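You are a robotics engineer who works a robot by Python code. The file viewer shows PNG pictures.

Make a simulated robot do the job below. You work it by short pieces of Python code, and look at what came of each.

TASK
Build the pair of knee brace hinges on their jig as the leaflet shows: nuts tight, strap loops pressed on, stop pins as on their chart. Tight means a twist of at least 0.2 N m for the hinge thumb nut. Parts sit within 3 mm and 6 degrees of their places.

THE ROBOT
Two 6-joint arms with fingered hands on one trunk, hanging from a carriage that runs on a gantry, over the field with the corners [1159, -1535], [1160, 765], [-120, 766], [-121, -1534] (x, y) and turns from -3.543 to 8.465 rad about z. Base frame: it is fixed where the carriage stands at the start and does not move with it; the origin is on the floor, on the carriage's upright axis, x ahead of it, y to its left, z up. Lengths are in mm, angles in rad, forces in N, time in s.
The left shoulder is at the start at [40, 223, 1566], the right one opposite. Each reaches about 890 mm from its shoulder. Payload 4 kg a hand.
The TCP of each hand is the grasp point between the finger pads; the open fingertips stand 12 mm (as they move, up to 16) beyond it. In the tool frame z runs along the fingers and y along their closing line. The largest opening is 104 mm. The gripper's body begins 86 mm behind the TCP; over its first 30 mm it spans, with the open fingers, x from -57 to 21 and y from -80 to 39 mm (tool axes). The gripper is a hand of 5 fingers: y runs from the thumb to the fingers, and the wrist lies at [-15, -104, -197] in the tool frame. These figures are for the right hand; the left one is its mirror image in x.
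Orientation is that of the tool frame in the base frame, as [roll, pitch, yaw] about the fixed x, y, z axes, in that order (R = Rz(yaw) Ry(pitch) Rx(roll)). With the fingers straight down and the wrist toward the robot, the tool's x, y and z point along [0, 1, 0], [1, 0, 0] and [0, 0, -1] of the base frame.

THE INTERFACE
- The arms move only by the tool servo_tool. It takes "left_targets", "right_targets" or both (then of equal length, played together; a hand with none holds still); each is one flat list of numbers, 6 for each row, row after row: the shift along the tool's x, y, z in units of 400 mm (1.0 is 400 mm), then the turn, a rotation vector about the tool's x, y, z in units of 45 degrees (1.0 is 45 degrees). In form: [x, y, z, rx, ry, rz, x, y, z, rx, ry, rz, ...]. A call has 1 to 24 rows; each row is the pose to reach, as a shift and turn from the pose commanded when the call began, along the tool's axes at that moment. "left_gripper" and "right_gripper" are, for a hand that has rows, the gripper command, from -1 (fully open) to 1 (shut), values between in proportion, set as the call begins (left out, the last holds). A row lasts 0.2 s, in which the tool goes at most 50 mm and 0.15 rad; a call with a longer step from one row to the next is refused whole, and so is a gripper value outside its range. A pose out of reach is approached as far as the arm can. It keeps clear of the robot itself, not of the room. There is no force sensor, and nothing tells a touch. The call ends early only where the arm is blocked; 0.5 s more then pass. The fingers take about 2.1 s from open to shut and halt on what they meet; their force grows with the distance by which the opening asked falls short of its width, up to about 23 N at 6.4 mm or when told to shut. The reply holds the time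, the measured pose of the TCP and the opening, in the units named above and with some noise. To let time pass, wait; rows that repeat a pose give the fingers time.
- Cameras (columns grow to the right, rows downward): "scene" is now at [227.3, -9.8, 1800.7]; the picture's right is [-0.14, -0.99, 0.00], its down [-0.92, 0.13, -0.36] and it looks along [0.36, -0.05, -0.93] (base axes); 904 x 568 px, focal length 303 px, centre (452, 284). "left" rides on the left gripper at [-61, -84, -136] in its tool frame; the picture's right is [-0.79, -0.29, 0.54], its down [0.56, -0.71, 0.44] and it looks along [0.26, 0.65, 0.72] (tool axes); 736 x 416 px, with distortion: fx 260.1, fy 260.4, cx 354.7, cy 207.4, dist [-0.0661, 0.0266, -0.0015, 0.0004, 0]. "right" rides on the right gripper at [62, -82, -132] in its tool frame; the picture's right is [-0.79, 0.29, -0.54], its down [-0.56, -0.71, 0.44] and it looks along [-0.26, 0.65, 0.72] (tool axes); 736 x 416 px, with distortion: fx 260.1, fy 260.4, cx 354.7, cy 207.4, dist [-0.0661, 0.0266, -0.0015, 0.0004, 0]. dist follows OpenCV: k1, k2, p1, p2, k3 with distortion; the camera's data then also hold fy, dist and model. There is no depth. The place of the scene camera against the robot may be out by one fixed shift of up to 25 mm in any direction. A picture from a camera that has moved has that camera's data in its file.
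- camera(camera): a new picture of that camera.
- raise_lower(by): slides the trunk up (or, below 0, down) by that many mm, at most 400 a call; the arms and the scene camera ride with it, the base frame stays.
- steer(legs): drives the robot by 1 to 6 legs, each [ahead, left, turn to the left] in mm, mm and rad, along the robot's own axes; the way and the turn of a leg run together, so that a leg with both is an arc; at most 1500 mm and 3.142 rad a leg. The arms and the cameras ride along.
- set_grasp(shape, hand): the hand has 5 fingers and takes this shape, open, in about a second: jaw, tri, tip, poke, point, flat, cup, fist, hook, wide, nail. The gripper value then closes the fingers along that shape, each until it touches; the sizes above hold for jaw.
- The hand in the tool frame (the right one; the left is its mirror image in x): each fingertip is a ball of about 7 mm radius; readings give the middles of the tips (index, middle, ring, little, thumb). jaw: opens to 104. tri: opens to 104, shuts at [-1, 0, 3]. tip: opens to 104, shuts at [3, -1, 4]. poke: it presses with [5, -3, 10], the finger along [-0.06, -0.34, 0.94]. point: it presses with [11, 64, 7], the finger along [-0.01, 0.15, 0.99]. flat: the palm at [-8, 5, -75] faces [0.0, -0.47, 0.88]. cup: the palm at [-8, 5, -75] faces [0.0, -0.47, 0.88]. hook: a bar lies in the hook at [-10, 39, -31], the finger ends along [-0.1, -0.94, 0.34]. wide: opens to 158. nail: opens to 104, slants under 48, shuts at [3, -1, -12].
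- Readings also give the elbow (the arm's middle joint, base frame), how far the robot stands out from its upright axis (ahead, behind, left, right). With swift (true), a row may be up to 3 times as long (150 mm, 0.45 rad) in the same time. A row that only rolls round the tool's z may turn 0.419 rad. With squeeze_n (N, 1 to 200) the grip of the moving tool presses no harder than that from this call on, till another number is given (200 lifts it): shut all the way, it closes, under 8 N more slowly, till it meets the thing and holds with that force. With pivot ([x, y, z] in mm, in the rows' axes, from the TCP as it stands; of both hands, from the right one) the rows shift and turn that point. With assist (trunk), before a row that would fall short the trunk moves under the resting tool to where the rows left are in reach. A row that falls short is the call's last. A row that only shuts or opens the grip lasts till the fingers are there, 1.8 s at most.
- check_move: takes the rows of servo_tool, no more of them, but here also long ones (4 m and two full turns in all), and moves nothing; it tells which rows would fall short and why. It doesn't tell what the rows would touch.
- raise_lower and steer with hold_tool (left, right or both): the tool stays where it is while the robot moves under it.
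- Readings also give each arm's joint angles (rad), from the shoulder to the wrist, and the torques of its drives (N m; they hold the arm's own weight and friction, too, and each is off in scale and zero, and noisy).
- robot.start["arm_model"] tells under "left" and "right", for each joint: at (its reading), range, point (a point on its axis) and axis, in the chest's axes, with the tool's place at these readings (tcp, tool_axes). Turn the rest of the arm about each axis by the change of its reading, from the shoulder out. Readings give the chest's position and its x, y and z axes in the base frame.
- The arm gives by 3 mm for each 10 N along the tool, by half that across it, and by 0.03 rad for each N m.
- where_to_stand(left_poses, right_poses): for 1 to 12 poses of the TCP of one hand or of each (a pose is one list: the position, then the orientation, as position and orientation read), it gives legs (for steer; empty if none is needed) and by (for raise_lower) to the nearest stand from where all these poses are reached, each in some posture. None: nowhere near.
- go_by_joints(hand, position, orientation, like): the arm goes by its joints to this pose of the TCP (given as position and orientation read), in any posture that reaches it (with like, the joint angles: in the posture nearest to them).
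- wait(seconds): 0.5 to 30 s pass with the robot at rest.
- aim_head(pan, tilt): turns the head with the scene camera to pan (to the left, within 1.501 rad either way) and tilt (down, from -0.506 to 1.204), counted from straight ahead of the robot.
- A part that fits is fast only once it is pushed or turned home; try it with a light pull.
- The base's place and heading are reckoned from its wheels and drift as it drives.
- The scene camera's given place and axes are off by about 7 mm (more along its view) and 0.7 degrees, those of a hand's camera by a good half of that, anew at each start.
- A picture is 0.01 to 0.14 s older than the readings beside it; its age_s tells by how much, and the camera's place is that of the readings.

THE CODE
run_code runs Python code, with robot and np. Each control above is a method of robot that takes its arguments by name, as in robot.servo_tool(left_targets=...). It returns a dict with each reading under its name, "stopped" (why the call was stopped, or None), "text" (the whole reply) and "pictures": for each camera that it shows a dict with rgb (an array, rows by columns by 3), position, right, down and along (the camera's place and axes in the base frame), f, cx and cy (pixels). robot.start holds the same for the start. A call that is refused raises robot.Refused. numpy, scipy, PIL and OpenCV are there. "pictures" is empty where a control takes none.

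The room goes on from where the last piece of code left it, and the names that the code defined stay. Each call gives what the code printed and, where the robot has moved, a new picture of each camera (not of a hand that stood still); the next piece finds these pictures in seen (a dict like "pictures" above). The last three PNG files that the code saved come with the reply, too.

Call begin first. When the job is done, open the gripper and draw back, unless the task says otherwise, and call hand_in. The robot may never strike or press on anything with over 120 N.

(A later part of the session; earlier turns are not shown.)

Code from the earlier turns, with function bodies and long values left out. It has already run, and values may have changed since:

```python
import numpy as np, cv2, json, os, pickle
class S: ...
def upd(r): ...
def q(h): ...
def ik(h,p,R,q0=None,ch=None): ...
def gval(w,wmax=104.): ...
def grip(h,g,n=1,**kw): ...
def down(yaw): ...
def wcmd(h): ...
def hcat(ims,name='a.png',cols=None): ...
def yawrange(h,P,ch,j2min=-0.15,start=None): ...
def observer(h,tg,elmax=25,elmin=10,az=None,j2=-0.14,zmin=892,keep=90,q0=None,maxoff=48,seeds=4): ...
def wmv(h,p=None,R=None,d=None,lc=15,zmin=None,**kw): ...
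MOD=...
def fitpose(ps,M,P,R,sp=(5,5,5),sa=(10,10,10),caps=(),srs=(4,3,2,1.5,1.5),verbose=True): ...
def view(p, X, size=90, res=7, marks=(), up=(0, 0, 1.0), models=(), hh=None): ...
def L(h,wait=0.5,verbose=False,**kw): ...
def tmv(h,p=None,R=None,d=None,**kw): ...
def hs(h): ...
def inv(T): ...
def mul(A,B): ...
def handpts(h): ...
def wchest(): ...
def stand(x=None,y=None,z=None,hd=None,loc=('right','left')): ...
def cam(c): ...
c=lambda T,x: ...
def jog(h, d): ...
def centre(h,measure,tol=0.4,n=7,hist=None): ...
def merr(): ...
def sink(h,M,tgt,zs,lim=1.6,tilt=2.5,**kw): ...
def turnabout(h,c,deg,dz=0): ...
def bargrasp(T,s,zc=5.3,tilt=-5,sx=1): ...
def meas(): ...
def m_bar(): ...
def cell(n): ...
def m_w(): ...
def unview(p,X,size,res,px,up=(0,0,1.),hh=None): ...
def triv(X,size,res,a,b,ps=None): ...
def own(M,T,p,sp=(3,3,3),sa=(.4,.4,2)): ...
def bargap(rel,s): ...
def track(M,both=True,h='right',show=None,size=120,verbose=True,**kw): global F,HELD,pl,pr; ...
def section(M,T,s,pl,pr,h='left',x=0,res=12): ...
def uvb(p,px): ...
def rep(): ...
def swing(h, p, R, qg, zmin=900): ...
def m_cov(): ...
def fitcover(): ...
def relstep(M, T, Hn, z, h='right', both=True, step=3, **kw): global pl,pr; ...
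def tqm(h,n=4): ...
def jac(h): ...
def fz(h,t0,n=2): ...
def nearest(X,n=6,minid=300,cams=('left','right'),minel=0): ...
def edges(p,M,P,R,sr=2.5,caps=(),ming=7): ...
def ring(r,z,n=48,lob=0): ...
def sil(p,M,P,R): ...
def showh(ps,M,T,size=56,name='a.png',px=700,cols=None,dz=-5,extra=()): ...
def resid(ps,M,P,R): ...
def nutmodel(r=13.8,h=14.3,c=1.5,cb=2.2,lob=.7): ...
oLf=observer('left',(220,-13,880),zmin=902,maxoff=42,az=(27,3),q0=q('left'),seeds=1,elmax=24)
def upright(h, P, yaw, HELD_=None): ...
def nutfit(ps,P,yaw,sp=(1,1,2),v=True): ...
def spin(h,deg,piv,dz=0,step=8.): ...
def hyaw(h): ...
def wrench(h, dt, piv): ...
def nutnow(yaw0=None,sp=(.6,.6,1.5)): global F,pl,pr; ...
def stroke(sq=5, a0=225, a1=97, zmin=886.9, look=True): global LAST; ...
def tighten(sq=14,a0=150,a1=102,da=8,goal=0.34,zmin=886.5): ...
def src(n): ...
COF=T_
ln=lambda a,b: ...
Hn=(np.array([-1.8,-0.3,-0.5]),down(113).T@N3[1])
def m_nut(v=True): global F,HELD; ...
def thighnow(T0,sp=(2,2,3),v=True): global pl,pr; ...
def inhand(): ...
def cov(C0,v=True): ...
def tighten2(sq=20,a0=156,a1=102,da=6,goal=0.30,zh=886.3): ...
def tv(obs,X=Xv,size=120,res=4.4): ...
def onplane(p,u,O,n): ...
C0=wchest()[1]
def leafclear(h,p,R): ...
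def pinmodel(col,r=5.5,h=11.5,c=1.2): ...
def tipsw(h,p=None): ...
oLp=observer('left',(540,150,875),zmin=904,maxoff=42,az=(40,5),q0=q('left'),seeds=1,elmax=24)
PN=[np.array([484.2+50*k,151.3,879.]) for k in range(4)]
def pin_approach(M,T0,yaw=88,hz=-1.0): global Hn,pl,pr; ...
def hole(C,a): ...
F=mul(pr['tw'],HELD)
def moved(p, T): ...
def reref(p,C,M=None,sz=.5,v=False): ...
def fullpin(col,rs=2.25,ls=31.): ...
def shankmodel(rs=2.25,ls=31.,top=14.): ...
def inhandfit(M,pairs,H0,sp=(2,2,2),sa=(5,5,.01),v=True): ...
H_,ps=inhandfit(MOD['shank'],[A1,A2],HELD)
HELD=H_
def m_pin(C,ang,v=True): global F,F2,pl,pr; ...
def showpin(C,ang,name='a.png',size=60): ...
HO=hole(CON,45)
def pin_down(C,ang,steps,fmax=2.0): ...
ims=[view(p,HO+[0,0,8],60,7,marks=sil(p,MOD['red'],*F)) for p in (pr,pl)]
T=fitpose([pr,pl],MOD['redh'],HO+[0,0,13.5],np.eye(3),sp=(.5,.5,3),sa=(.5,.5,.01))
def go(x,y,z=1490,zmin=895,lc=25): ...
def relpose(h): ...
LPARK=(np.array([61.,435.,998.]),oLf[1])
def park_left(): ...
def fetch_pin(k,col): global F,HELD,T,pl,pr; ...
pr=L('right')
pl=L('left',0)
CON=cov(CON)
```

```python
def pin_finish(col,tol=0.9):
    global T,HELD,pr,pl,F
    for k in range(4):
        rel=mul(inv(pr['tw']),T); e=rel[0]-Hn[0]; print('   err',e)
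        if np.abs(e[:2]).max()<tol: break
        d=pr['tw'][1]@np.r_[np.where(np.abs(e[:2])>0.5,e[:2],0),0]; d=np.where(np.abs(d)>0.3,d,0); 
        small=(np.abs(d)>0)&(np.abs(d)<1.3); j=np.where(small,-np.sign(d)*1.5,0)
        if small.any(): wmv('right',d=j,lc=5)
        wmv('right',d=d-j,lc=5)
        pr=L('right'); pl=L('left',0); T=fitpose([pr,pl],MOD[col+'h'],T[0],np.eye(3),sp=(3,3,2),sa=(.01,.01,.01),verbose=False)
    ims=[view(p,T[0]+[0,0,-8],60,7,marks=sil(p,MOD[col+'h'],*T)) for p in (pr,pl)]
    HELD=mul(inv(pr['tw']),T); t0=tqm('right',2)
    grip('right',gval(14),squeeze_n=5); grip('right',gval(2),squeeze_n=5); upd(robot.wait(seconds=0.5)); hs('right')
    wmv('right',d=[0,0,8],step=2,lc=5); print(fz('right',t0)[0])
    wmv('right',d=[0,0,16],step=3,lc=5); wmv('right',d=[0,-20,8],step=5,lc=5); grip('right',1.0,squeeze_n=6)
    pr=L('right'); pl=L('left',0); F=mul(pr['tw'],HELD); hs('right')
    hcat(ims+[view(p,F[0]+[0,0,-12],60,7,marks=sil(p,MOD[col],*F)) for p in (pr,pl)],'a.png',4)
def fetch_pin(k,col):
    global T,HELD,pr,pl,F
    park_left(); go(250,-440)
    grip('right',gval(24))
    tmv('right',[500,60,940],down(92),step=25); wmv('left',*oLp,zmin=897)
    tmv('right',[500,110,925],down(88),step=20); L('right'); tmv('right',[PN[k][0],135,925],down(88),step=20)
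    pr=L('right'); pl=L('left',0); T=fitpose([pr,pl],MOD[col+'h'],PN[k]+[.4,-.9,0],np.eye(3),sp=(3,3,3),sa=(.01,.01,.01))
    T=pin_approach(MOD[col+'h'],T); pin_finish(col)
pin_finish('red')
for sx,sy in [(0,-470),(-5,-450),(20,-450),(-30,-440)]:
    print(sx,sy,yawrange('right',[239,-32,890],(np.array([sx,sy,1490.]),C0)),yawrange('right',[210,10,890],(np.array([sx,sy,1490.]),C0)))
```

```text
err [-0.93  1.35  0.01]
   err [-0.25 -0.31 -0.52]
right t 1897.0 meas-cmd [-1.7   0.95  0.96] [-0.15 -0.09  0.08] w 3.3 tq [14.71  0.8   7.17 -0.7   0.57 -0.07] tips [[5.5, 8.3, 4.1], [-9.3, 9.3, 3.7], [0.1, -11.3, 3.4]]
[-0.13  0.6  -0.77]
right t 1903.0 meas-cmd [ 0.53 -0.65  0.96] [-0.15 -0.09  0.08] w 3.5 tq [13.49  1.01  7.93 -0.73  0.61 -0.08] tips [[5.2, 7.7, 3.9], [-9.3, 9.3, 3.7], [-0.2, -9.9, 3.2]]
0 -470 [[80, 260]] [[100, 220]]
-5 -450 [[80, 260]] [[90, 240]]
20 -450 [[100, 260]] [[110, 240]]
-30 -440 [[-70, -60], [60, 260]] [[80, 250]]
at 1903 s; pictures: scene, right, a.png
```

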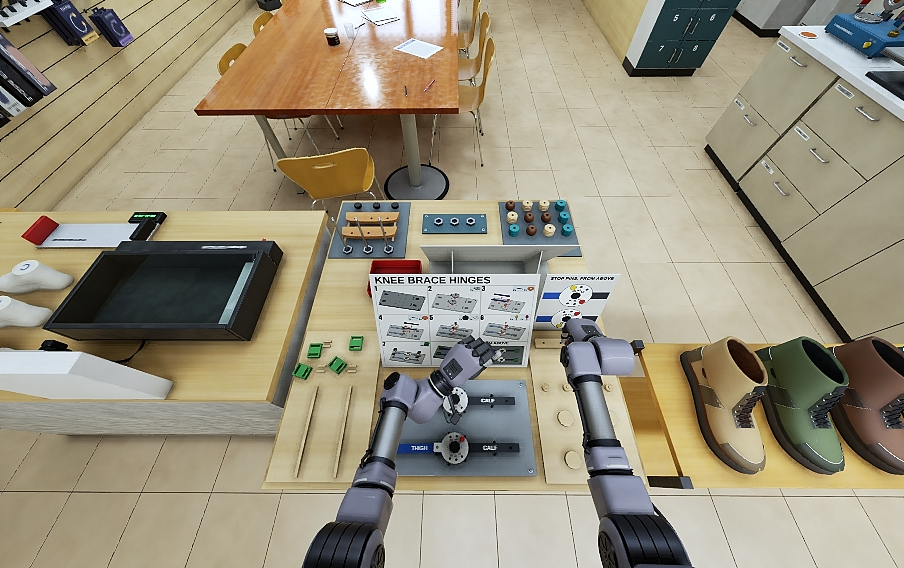

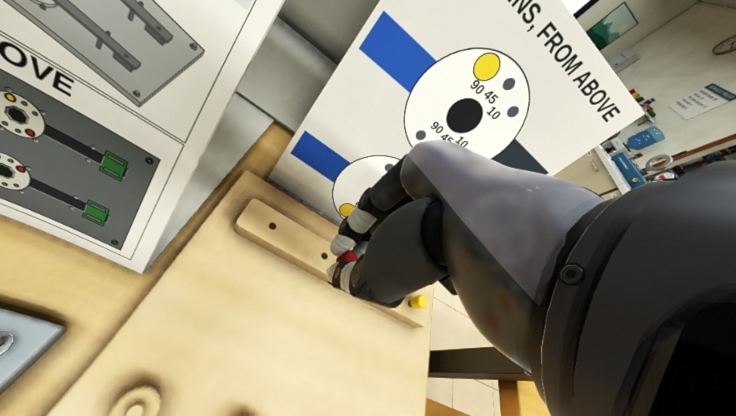

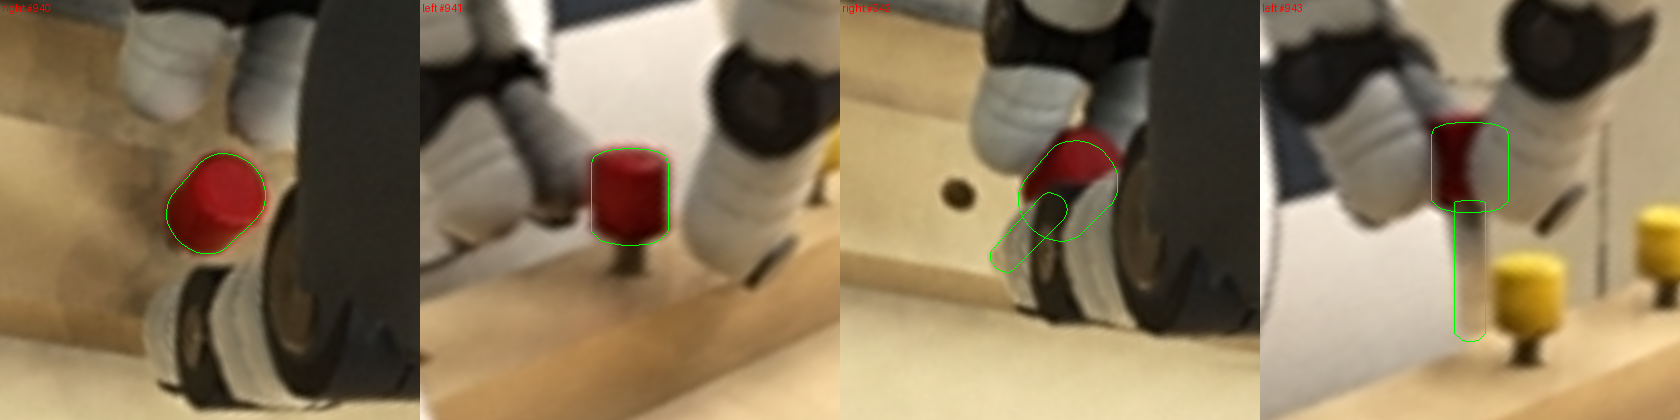

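```python
def bring_pin(C,ang,yaw,sx,sy,az,y2):
    global HELD,pr,pl,F,HO,H_
    wmv('right',d=[0,-50,15],step=15,lc=5); park_left()
    tmv('right',[490,-30,938],down(115),step=25)
    go(sx,sy); HO=hole(C,ang)
    o=observer('left',HO+[0,0,8],zmin=902,maxoff=42,az=(az,3),q0=q('left'),seeds=1,elmax=24); wmv('left',*o,zmin=897)
    tmv('right',HO+[0,0,56],down(115),step=20)
    pr=L('right'); pl=L('left',0); C=cov(C); HO=hole(C,ang); pairs=[]
    for a in (y2,yaw):
        spin('right',a-hyaw('right'),(-1.7,1.0)); pr=reref(L('right'),C,v=True); pl=L('left',0); pairs.append((pr,pl))
    H_,ps=inhandfit(MOD['shank'],pairs,(HELD[0]+[0,1,-.8],HELD[1]))
    ps=[moved(pr,inv(pr['tw']))]+ps
    hcat([view(p,H_[0]+[0,0,15],50,10,marks=sil(p,MOD['red'],*H_),up=(0,0,-1.)) for p in ps],'a.png',3)
    return C,pairs
COF,pairs=bring_pin(COF,-45,240,-5,-470,22,150)
```

```text
stand [  -9.93 -470.43 1490.75] hd 89.55
  reloc right n 59 med 0.04 dp [-0.54  0.59 -0.92] [-0.05  0.01 -0.09]
  reloc left n 67 med 0.06 dp [ 0.21  0.6  -0.81] [-0.07  0.    0.03]
  WB yaw 0.04 shift at the jig [0.1  0.21 0.19] chest [ -10.32 -469.75 1489.89]
observer left p [ 64.72   7.96 983.01] d 297 px 586 265 el 15 az 19 cost 221 zmin 902 x range -227.0 86.0 q [ 0.12 -0.14  0.    1.1   1.88 -1.09 -2.15]
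      cover [220.88 -13.33 871.97] [ 0.13 -0.29 -1.57] n 319 res 0.20
      reref [-0.27 -0.2   0.37] 76
right hand would fall short: row 12 (row 12: joint 5 at its end (1 is at the shoulder); short by 1.0 mm and 0.122 rad; another posture of the arm reaches the last pose; with assist the robot looks for a place from which the rows are in reach)
right fingertips at the last pose, as now bent (base frame): [[243.0, -40.0, 925.0], [230.0, -32.0, 925.0], [221.0, -13.0, 994.0], [209.0, -3.0, 1000.0], [248.0, -21.0, 926.0]]
Traceback (most recent call last):
  File "code236", line 15, in <module>
    COF,pairs=bring_pin(COF,-45,240,-5,-470,22,150)
              ~~~~~~~~~^^^^^^^^^^^^^^^^^^^^^^^^^^^^
  File "code236", line 10, in bring_pin
    spin('right',a-hyaw('right'),(-1.7,1.0)); pr=reref(L('right'),C,v=True); pl=L('left',0); pairs.append((pr,pl))
    ~~~~^^^^^^^^^^^^^^^^^^^^^^^^^^^^^^^^^^^^
RuntimeError: would fall short
at 1915 s; pictures: scene, right, left
```

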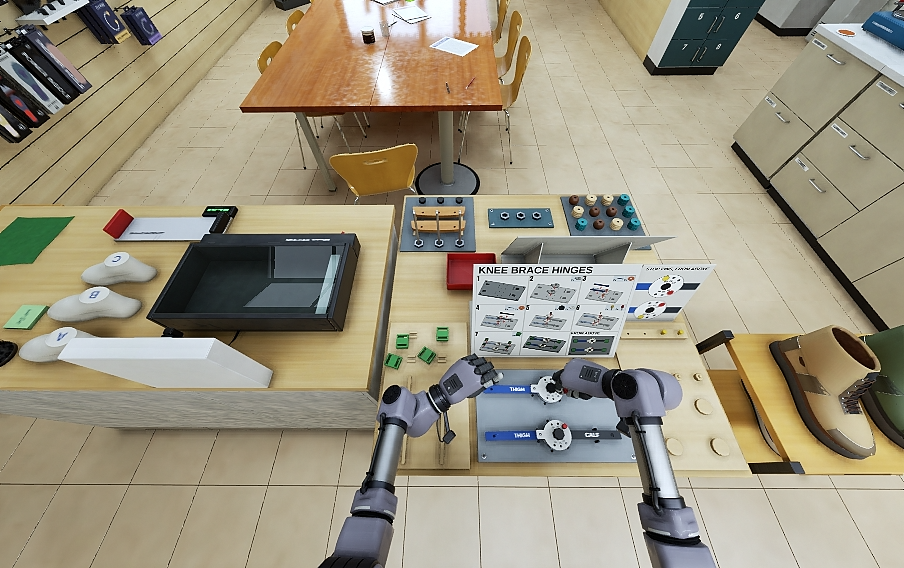

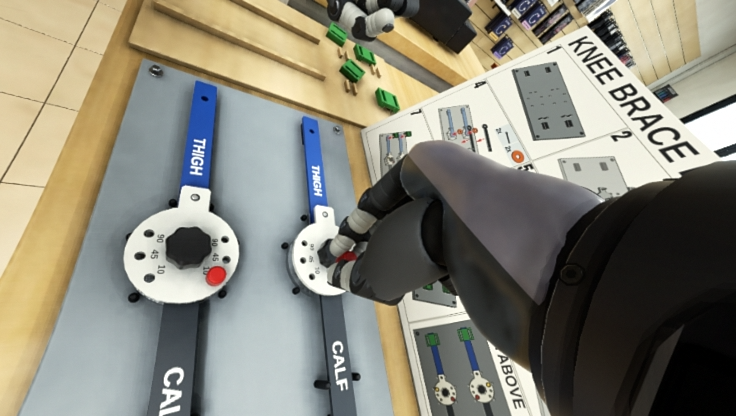

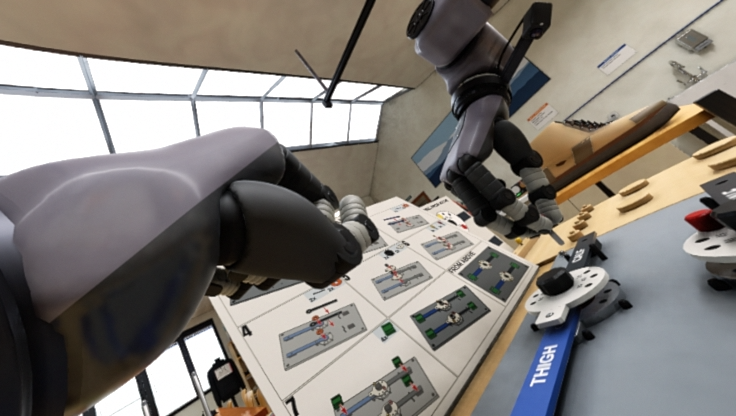

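```python
V1=(pr,pl)
print([ (round(j['range'][0],2),round(j['range'][1],2)) for j in robot.start['arm_model']['right']['joints']] if 'joints' in robot.start['arm_model']['right'] else robot.start['arm_model']['right'].keys())
print(q('right'))
for sx,sy in [(-10,-470),(-10,-440),(30,-440),(-50,-440)]:
    ch=(np.array([sx,sy,1490.]),C0)
    for z_ in (928,888):
        qq=np.array(q('right'),float); out=[]
        for a in range(150,246,5):
            qq,e=ik('right',np.array([239,-32,z_],float),down(a),qq,ch)
            if a in (225,235,245): out.append((a,np.round(qq[[0,1,3,4,5,6]],2).tolist(),round(e,1)))
        print(sx,sy,z_,out)
```

```text
dict_keys(['at', 'range', 'point', 'axis', 'slides', 'tcp', 'tool_axes'])
[ 0.04  0.2   0.    1.64  0.76 -1.35 -1.07]
-10 -470 928 [(225, [0.46, 0.06, 1.08, 0.52, -1.99, -2.3], 0.0), (235, [0.51, 0.02, 0.98, 0.4, -2.01, -2.48], 3.8), (245, [0.55, -0.01, 0.87, 0.27, -2.01, -2.66], 6.9)]
-10 -470 888 [(225, [0.52, 0.05, 0.84, 0.48, -1.84, -2.38], 0.0), (235, [0.56, 0.02, 0.75, 0.38, -1.85, -2.55], 0.0), (245, [0.6, -0.01, 0.67, 0.26, -1.85, -2.7], 0.0)]
-10 -440 928 [(225, [0.34, 0.07, 1.24, 0.55, -2.01, -2.26], 8.6), (235, [0.39, 0.03, 1.12, 0.41, -2.01, -2.45], 18.6), (245, [0.45, -0.02, 0.99, 0.26, -2.01, -2.64], 23.5)]
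-10 -440 888 [(225, [0.38, 0.06, 1.05, 0.51, -1.91, -2.34], 0.0), (235, [0.42, 0.02, 0.98, 0.39, -1.94, -2.51], 0.0), (245, [0.45, -0.01, 0.92, 0.27, -1.96, -2.68], 0.0)]
30 -440 928 [(225, [0.34, -0.02, 1.25, 0.48, -2.01, -2.23], 7.4), (235, [0.38, -0.06, 1.14, 0.35, -2.01, -2.42], 16.9), (245, [0.43, -0.09, 1.02, 0.21, -2.01, -2.6], 21.7)]
30 -440 888 [(225, [0.37, -0.02, 1.08, 0.45, -1.9, -2.3], 0.0), (235, [0.41, -0.05, 1.0, 0.35, -1.93, -2.47], 0.0), (245, [0.44, -0.08, 0.94, 0.23, -1.95, -2.63], 0.0)]
-50 -440 928 [(225, [0.36, 0.15, 1.2, 0.61, -2.01, -2.3], 7.7), (235, [0.41, 0.11, 1.08, 0.46, -2.01, -2.5], 17.8), (245, [0.48, 0.06, 0.95, 0.31, -2.01, -2.7], 22.6)]
-50 -440 888 [(225, [0.41, 0.13, 1.01, 0.55, -1.9, -2.39], 0.0), (235, [0.44, 0.1, 0.94, 0.43, -1.93, -2.56], 0.0), (245, [0.46, 0.06, 0.89, 0.31, -1.95, -2.73], 0.0)]
at 1915 s; pictures: none, as the robot has not moved
```

```python
COF=cov(COF); A1=(reref(V1[0],COF,v=True),V1[1])
spin('right',222-hyaw('right'),(-1.7,1.0)); pr=reref(L('right'),COF,v=True); pl=L('left',0); A2=(pr,pl)
H_,ps=inhandfit(MOD['shank'],[A1,A2],(HELD[0]+[0,1,-.8],HELD[1]))
ps=[moved(pr,inv(pr['tw']))]+ps
hcat([view(p,H_[0]+[0,0,15],50,10,marks=sil(p,MOD['red'],*H_),up=(0,0,-1.)) for p in ps],'a.png',3)
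```

```text
cover [220.89 -13.33 871.98] [ 0.11 -0.27 -1.61] n 290 res 0.17
      reref [ 0.08 -0.09  0.16] 76
      reref [-0.11 -0.49  0.42] 51
   in hand [-1.92  0.88 -3.4 ] tip [-0.97 -0.34 27.57] axis [-1.75  2.26] n [59, 59] res [ 0.07 -0.02]
at 1918 s; pictures: scene, right, a.png
```

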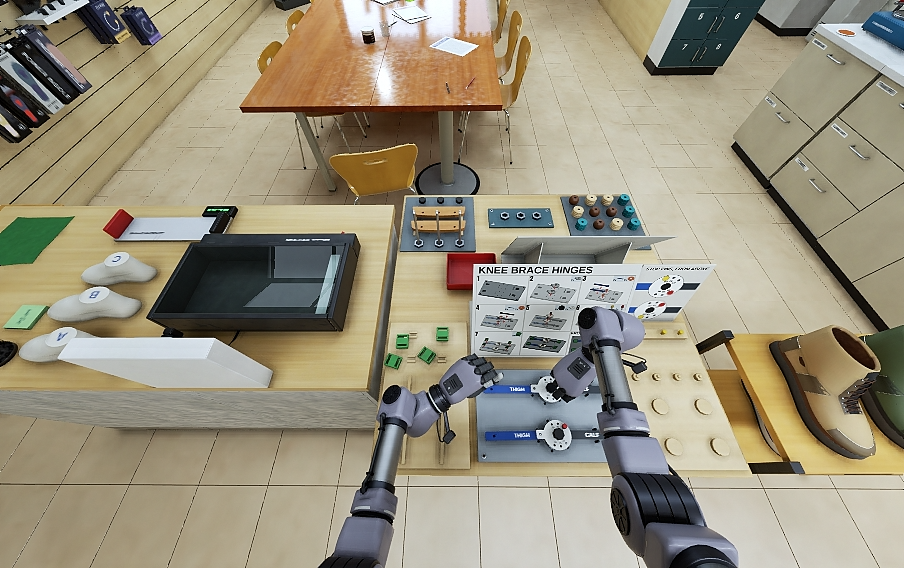

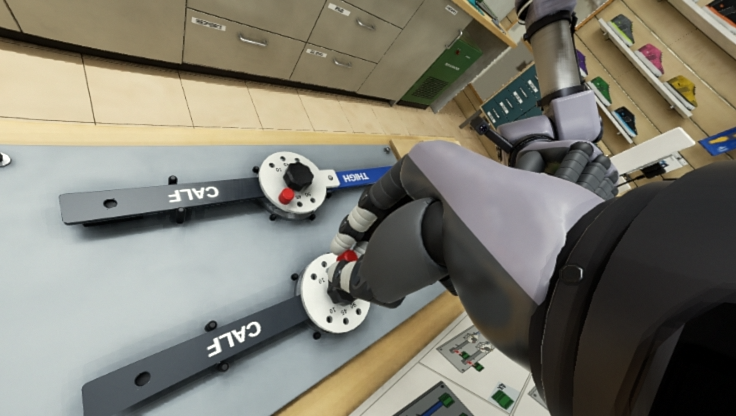

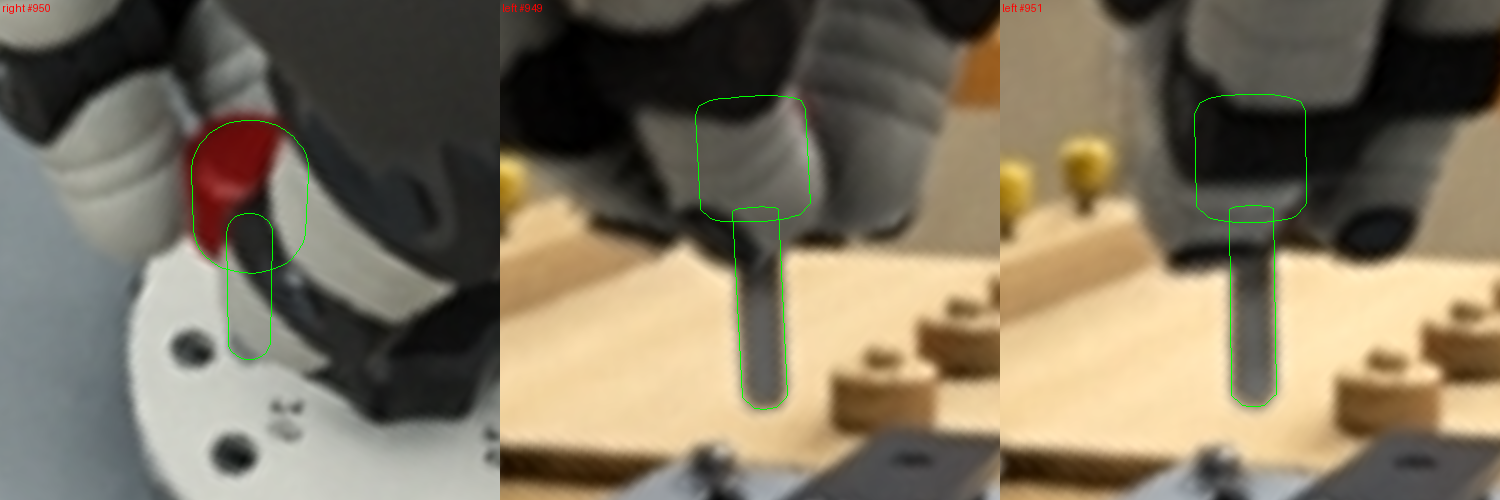

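```python
HELD=H_
def m_pin(C,ang,v=True,use=True):
    global pr,pl,F,F2
    pr=reref(L('right'),C); pl=L('left',0); F=mul(pr['tw'],HELD); Hh=hole(C,ang); tip=F[0]+F[1]@[0,0,-30]; Ms=dict(MOD['shank'],zlow=Hh[2]+0.8); b=dict(pl,caps=[])
    F2=fitpose([b],Ms,*F,sp=(.7,.7,.5),sa=(1,1,.01),srs=(2,1.5),verbose=False); t2=F2[0]+F2[1]@[0,0,-30]; n_=len(edges(b,Ms,*F2,1.)[0])
    vd=(Hh-pl['position'])[:2]; vd/=np.linalg.norm(vd); lat=np.array([-vd[1],vd[0]]); dl=(t2-tip)[:2]@lat; e=(tip-Hh)[:2]+(lat*np.clip(dl,-1,1) if n_>25 and use else 0)
    if v: print('      tip err',e,'tip z %.2f'%(tip[2]-1-Hh[2]),'tilt',np.degrees(F[1][:2,2]),'| left lateral %.2f dz %.2f n %d'%(dl,(t2-tip)[2],n_),'lm',pr['nlm'])
    return e
HO=hole(COF,-45)
tmv('right',*upright('right',HO+[0,0,31+10],222),step=5); tmv('right',*upright('right',HO+[0,0,31+8],236),step=5); m_pin(COF,-45); print(q('right'))
p_,R_=upright('right',HO+[0,0,31+2.8],236); wmv('right',d=p_-pr['tw'][0],step=3)
ok=centre('right',lambda:m_pin(COF,-45),tol=0.4,n=7)
showpin(COF,-45)
```

```text
tip err [0.76 0.89] tip z 9.28 tilt [ 0.23 -0.19] | left lateral 0.09 dz 0.12 n 21 lm 0
[ 0.55  0.04  0.    0.83  0.43 -1.95 -2.56]
      tip err [-0.54  0.24] tip z 3.45 tilt [ 0.24 -0.19] | left lateral 0.43 dz -0.88 n 34 lm 0
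   centre 0 err [-0.54  0.24]
      tip err [0.56 0.24] tip z 2.52 tilt [ 0.18 -0.37] | left lateral 0.58 dz -0.74 n 33 lm 0
   centre 1 err [0.56 0.24]
      tip err [-0.7   0.39] tip z 1.40 tilt [ 0.18 -0.37] | left lateral 0.64 dz -0.30 n 38 lm 0
   centre 2 err [-0.7   0.39]
      tip err [-0.13  0.59] tip z 0.70 tilt [ 0.18 -0.38] | left lateral 0.49 dz 0.13 n 40 lm 0
   centre 3 err [-0.13  0.59]
      tip err [0.15 0.2 ] tip z 1.50 tilt [ 0.18 -0.37] | left lateral 1.10 dz -0.38 n 36 lm 0
   centre 4 err [0.15 0.2 ]
at 1928 s; pictures: scene, right, a.png
```

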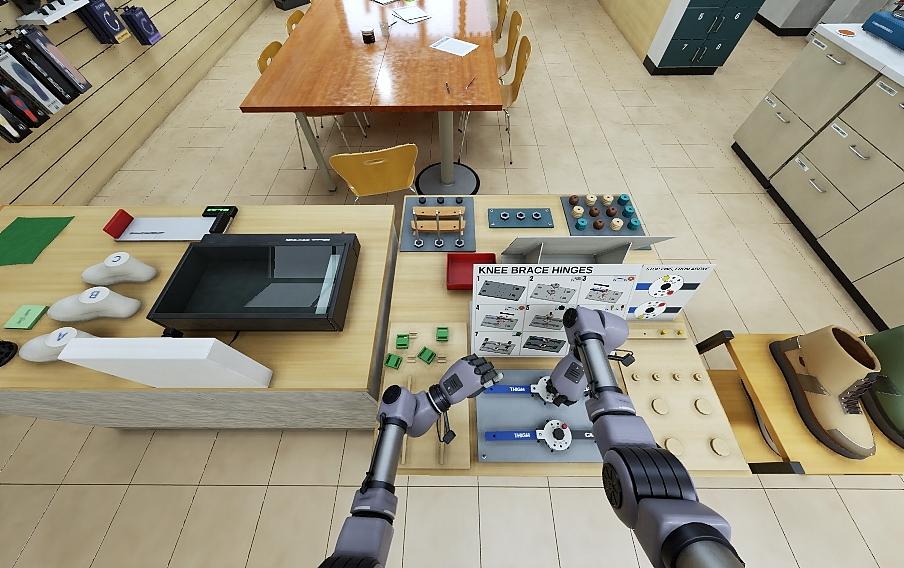

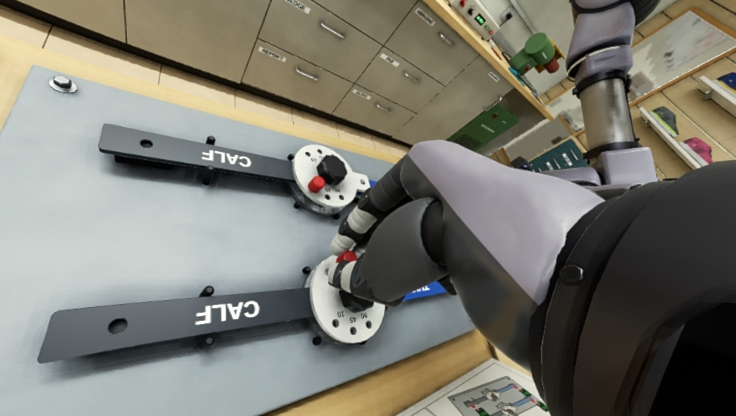

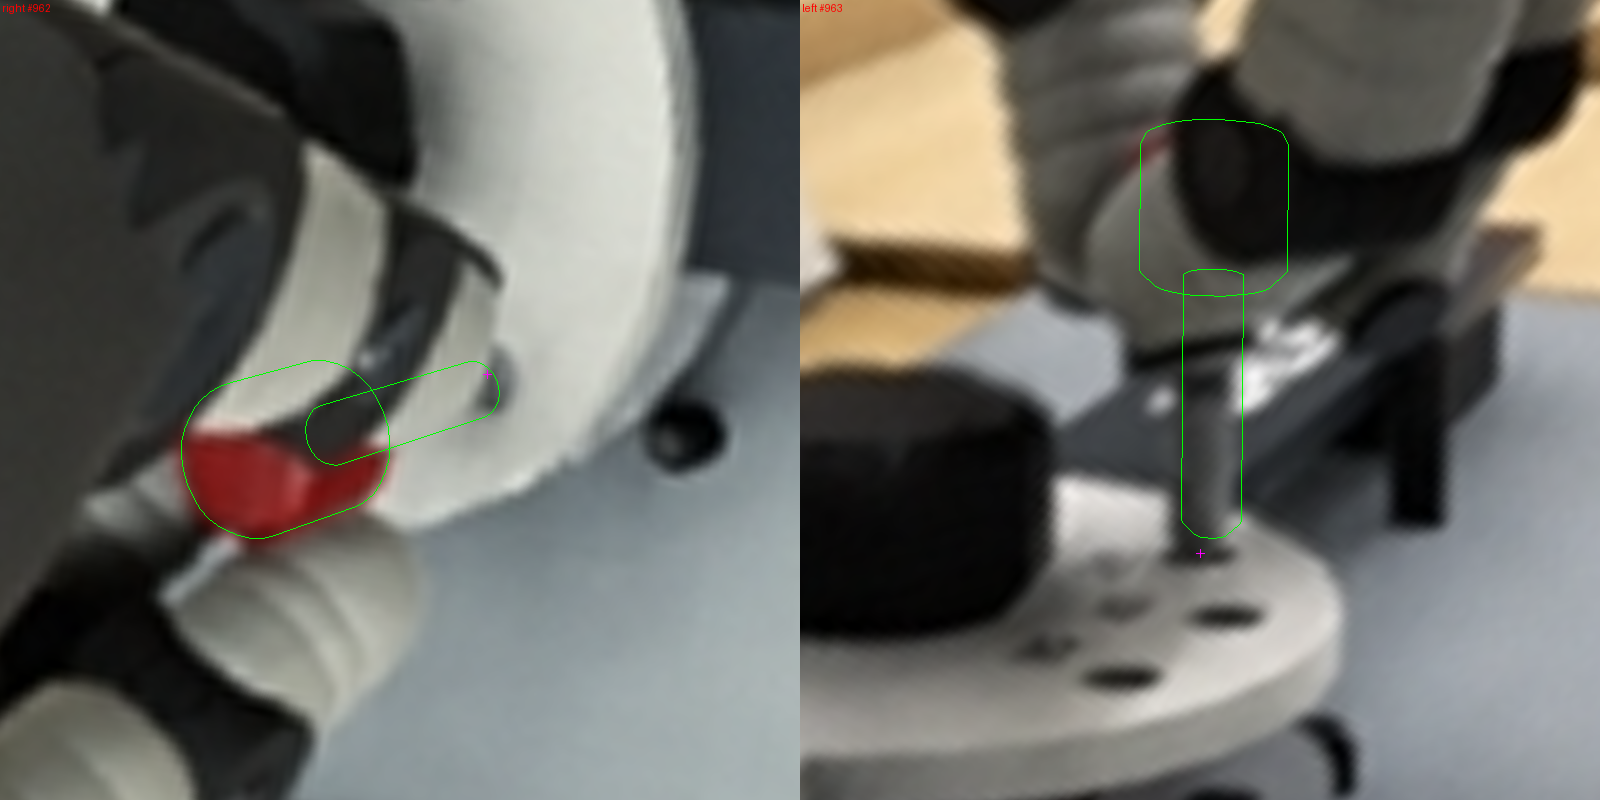

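```python
print(pin_down(COF,-45,[1.8,1.8,2.5,3,2.5,1.6,1.5],fmax=1.8))
showpin(COF,-45)
```

```text
tip err [0.12 0.28] tip z -0.77 tilt [ 0.19 -0.38] | left lateral 1.41 dz 0.04 n 38 lm 0
   force [ 0.12 -0.01  0.09]
      tip err [-0.07  0.18] tip z -2.16 tilt [ 0.18 -0.39] | left lateral 1.38 dz 0.03 n 39 lm 0
   force [0.07 0.09 0.07]
      tip err [-1.56 -0.07] tip z -4.54 tilt [ 0.18 -0.27] | left lateral 0.30 dz 0.00 n 28 lm 0
   force [ 0.09 -0.37 -0.01]
      tip err [ 0.98 -0.52] tip z -8.05 tilt [ 0.2  -0.26] | left lateral 0.98 dz 0.01 n 19 lm 0
   force [-0.48 -0.13 -0.1 ]
      tip err [ 1.   -0.77] tip z -11.39 tilt [ 0.13 -0.35] | left lateral 0.74 dz 0.01 n 6 lm 0
   force [-0.29 -0.11 -0.03]
      tip err [ 0.51 -0.78] tip z -11.70 tilt [ 0.13 -0.35] | left lateral 0.60 dz 0.00 n 2 lm 0
   force [0.16 0.06 0.03]
      tip err [ 0.97 -0.63] tip z -11.94 tilt [ 0.13 -0.34] | left lateral -1.16 dz 0.00 n 3 lm 0
   force [-0.02  0.14  0.02]
True
at 1945 s; pictures: scene, right, a.png
```

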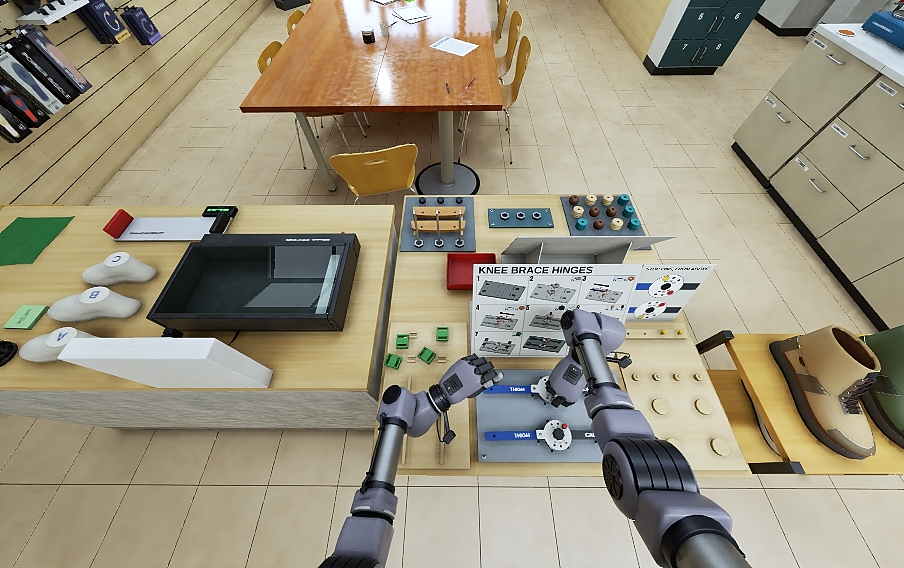

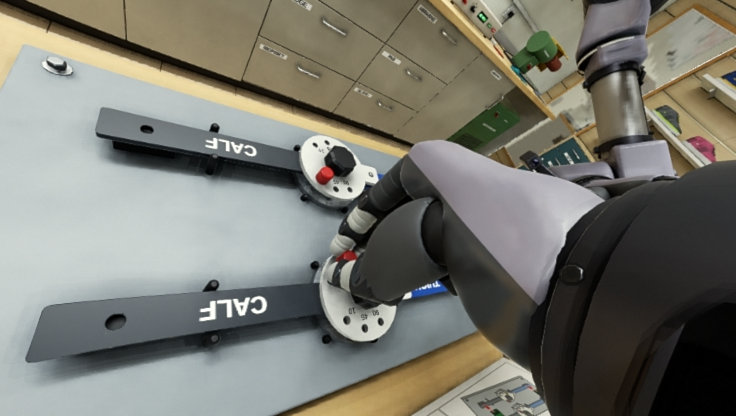

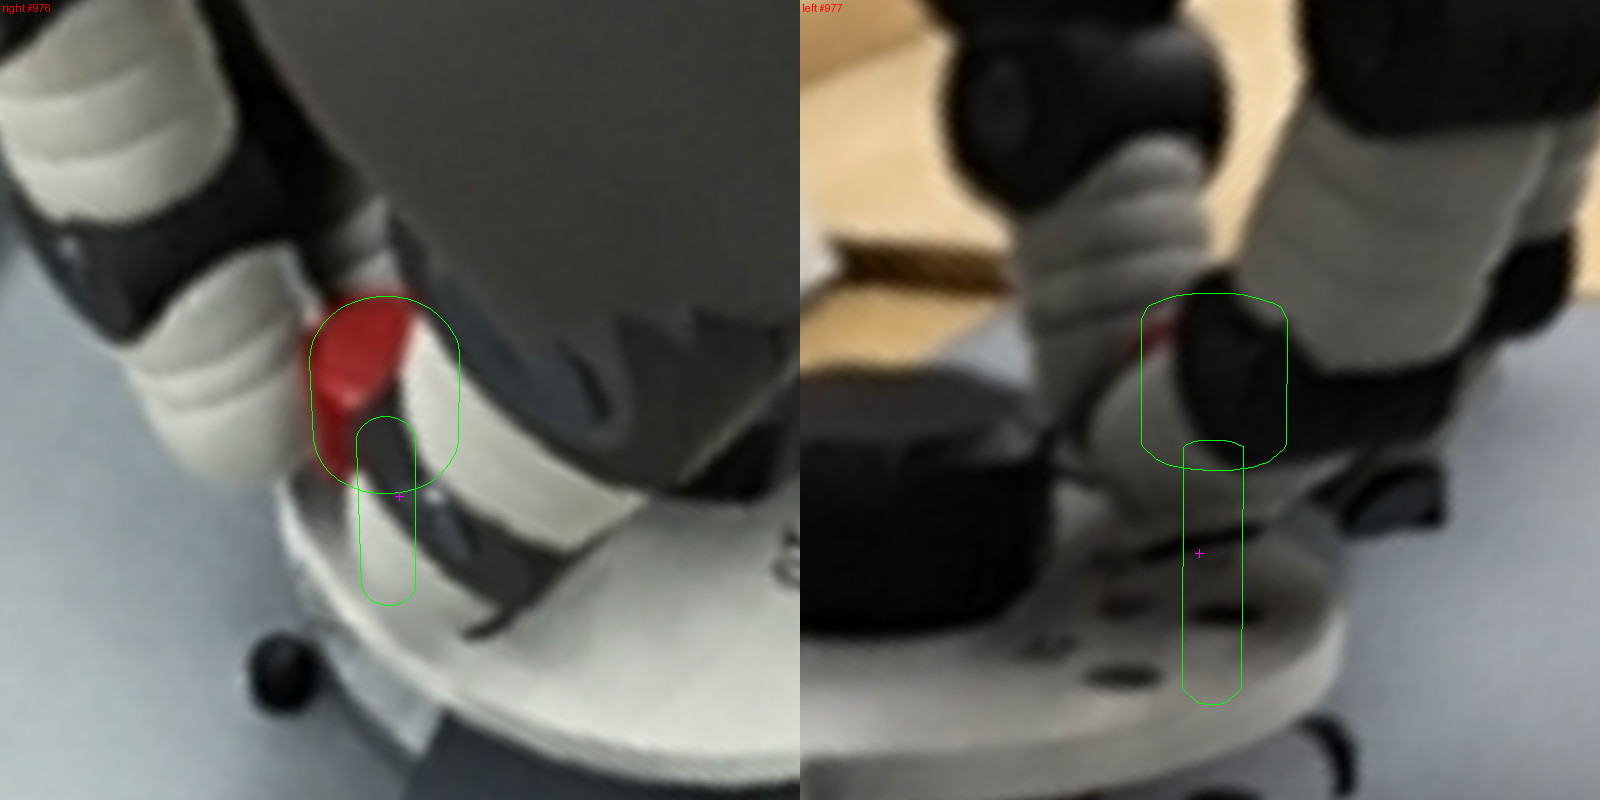

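```python
def pin_release(C,ang,col,lift=True):
    global pr,pl,T
    grip('right',gval(12),squeeze_n=5); grip('right',gval(16)); upd(robot.wait(seconds=0.5))
    wmv('right',d=[0,0,16],step=4); 
    pr=L('right'); pl=L('left',0); C=cov(C); Hh=hole(C,ang)
    T=fitpose([pr,pl],MOD[col+'h'],Hh+[0,0,13.],np.eye(3),sp=(.5,.5,3),sa=(.5,.5,.01)); print('head top over the hole',T[0]-Hh)
    hcat([view(p,Hh+[0,0,5],70,11,marks=sil(p,MOD[col+'h'],*T)) for p in (pr,pl)],'a.png'); return C
print(pin_down(COF,-45,[1.6],fmax=1.8))
COF=pin_release(COF,-45,'red')
```

```text
tip err [ 1.11 -0.82] tip z -13.68 tilt [ 0.14 -0.34] | left lateral -0.14 dz -0.00 n 1 lm 0
   force [ 0.23 -0.15  0.16]
True
      cover [220.65 -13.4  872.01] [ 0.09 -0.22 -1.69] n 278 res 0.23
fit P [238.64 -32.16 884.66] tilt/yaw [0.14 0.07 0.  ] sd [0.1  0.07 0.06 0.46 0.47 0.01] n [32, 53] med 0.24
head top over the hole [ 0.16  0.16 12.6 ]
at 1954 s; pictures: scene, right, a.png
```

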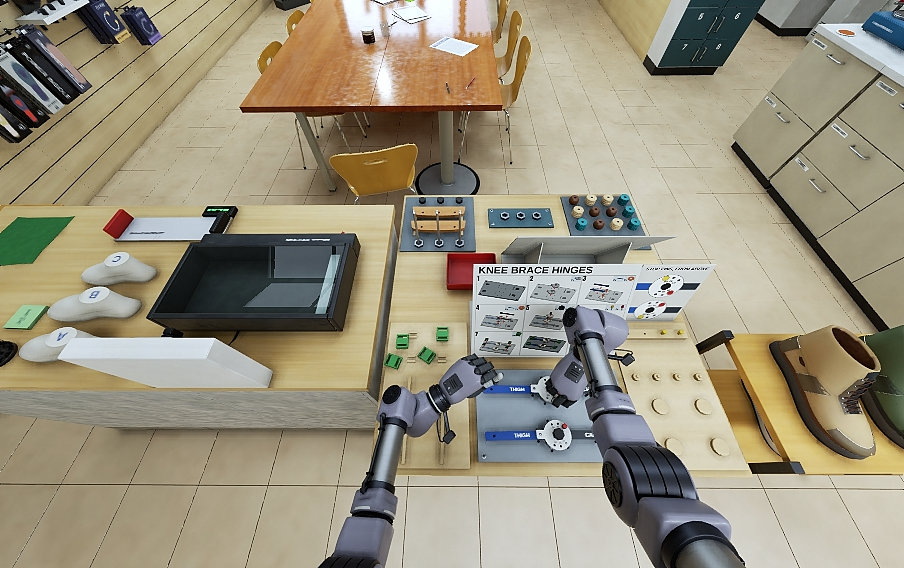

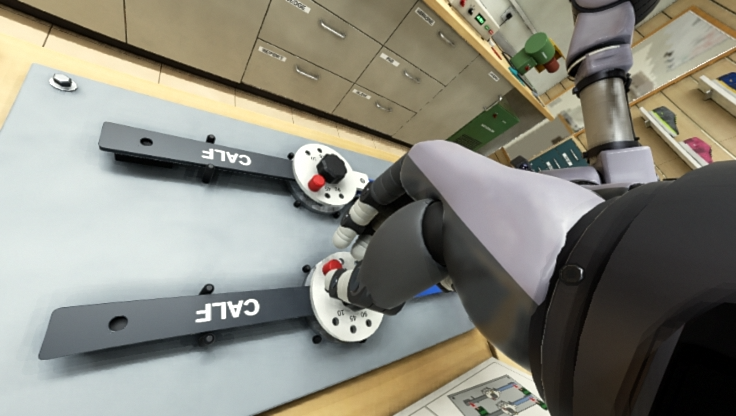

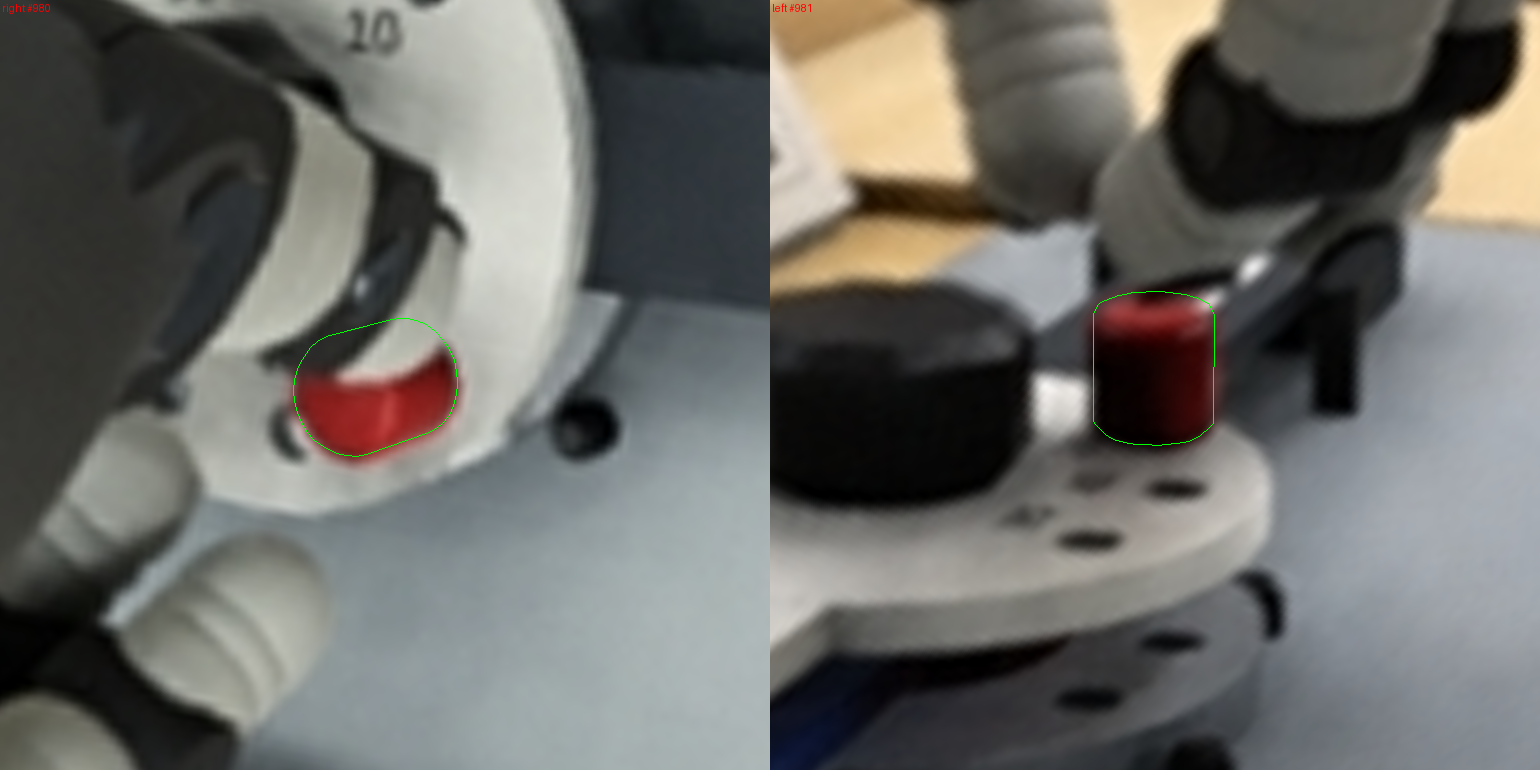

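```python
wmv('right',d=[0,0,6],step=4); spin('right',200-hyaw('right'),(-1.7,1.0),dz=8); spin('right',115-hyaw('right'),(-1.7,1.0),dz=20)
pr=L('right'); pl=L('left',0); COF=cov(COF); T=fitpose([pr,pl],MOD['redh'],hole(COF,-45)+[0,0,12],np.eye(3),sp=(.5,.5,3),sa=(.5,.5,.01)); print(T[0]-hole(COF,-45))
wmv('right',d=[0,-20,0])
fetch_pin(2,'yellow')
```

```text
cover [220.81 -13.23 871.95] [ 0.15 -0.2  -1.52] n 319 res 0.21
fit P [238.55 -32.17 884.75] tilt/yaw [ 0.09 -0.13 -0.  ] sd [0.08 0.08 0.08 0.46 0.44 0.01] n [51, 60] med 0.18
[-0.15 -0.07 12.79]
stand [ 250.96 -439.97 1489.39] hd 89.74
  reloc right n 48 med 0.04 dp [-0.03  0.24 -0.35] [ 0.05 -0.1   0.03]
  WB yaw 0.07 shift at the jig [ 0.1   0.28 -0.16] chest [ 251.17 -439.88 1489.04]
fit P [583.94 150.29 879.6 ] tilt/yaw [-0. -0. -0.] sd [0.11 0.11 0.14 0.01 0.01 0.01] n [50, 43] med 0.28
  z 24 pin [584.46 150.39 879.51] err [-0.35  1.31  1.03] lm 0 10 tq [13.78  2.94  8.09 -0.72  0.6 ]
  z 10 pin [585.55 151.11 879.44] err [-1.25 -1.14 -0.8 ] lm 0 10 tq [14.17  2.5   7.55 -0.72  0.59]
  z 0 pin [585.42 151.28 879.6 ] err [0.06 1.09 0.14] lm 0 10 tq [14.48  3.08  7.79 -0.68  0.6 ]
   err [0.06 1.09 0.14]
   err [ 0.75 -0.74 -0.74]
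right t 1982.1 meas-cmd [-1.37 -0.2   0.36] [-0.01 -0.    0.12] w 1.9 tq [14.75  2.88  7.53 -0.69  0.61 -0.07] tips [[5.5, 8.0, 4.1], [-10.6, 9.9, 3.9], [0.3, -10.4, 2.8]]
[-0.14  0.4  -0.56]
right t 1988.3 meas-cmd [-0.45 -0.4   0.76] [-0.01 -0.    0.12] w 2.5 tq [13.45  2.87  7.87 -0.73  0.58 -0.08] tips [[5.5, 8.0, 4.1], [-9.6, 9.0, 3.3], [0.5, -10.9, 3.6]]
at 1988 s; pictures: scene, right, left, a.png
```

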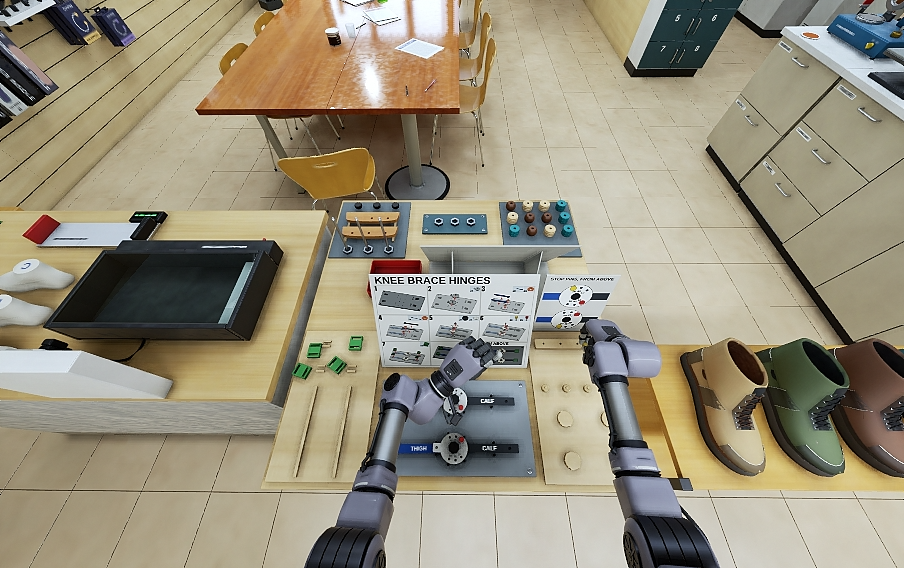

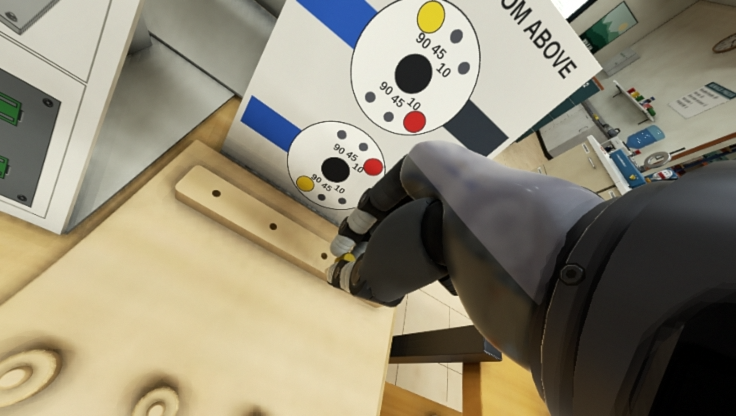

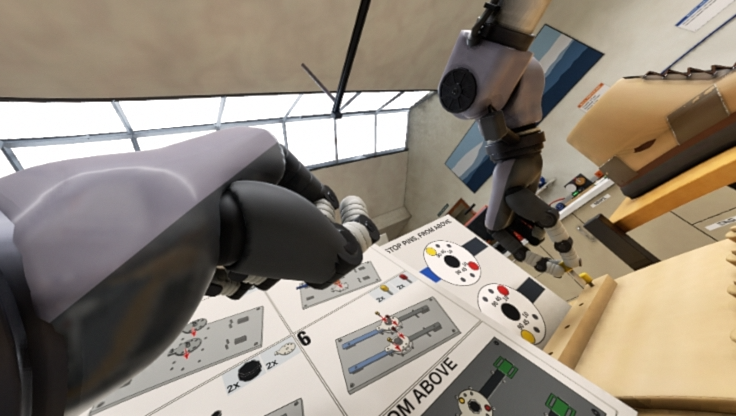

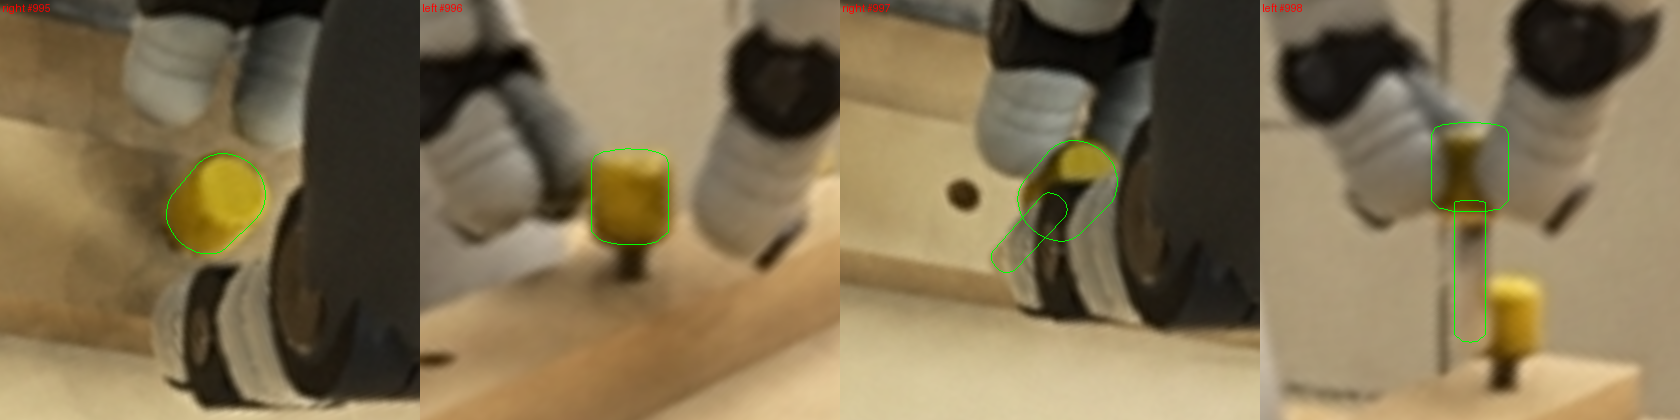

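```python
HELD=(HELD[0]+[0,0,2],HELD[1])
COF,pairs=bring_pin(COF,115,185,-5,-465,20,112)
```

```text
stand [   4.   -463.1  1489.54] hd 89.55
  reloc right n 62 med 0.04 dp [-0.58 -0.51  1.25] [ 0.01 -0.08 -0.02]
  reloc left n 59 med 0.06 dp [ 0.84 -0.08  1.57] [-0.08  0.03 -0.23]
  WB yaw -0.05 shift at the jig [ 0.17 -0.15  1.25] chest [   3.21 -463.06 1490.95]
observer left p [ 84.44  63.84 972.14] d 246 px 585 266 el 18 az 21 cost 183 zmin 902 x range -204.0 108.0 q [ 0.3  -0.14  0.    0.85  1.92 -1.03 -2.23]
      cover [220.76 -13.36 872.14] [-0.05 -0.23 -1.63] n 331 res 0.28
      reref [-0.07 -0.35  0.42] 138
      reref [-0.37 -0.45  2.16] 155
   in hand [-2.26  0.44  0.11] tip [-1.49 -0.78 31.08] axis [-1.42  2.26] n [56, 52] res [ 0.17 -0.04]
at 2003 s; pictures: scene, right, left, a.png
```

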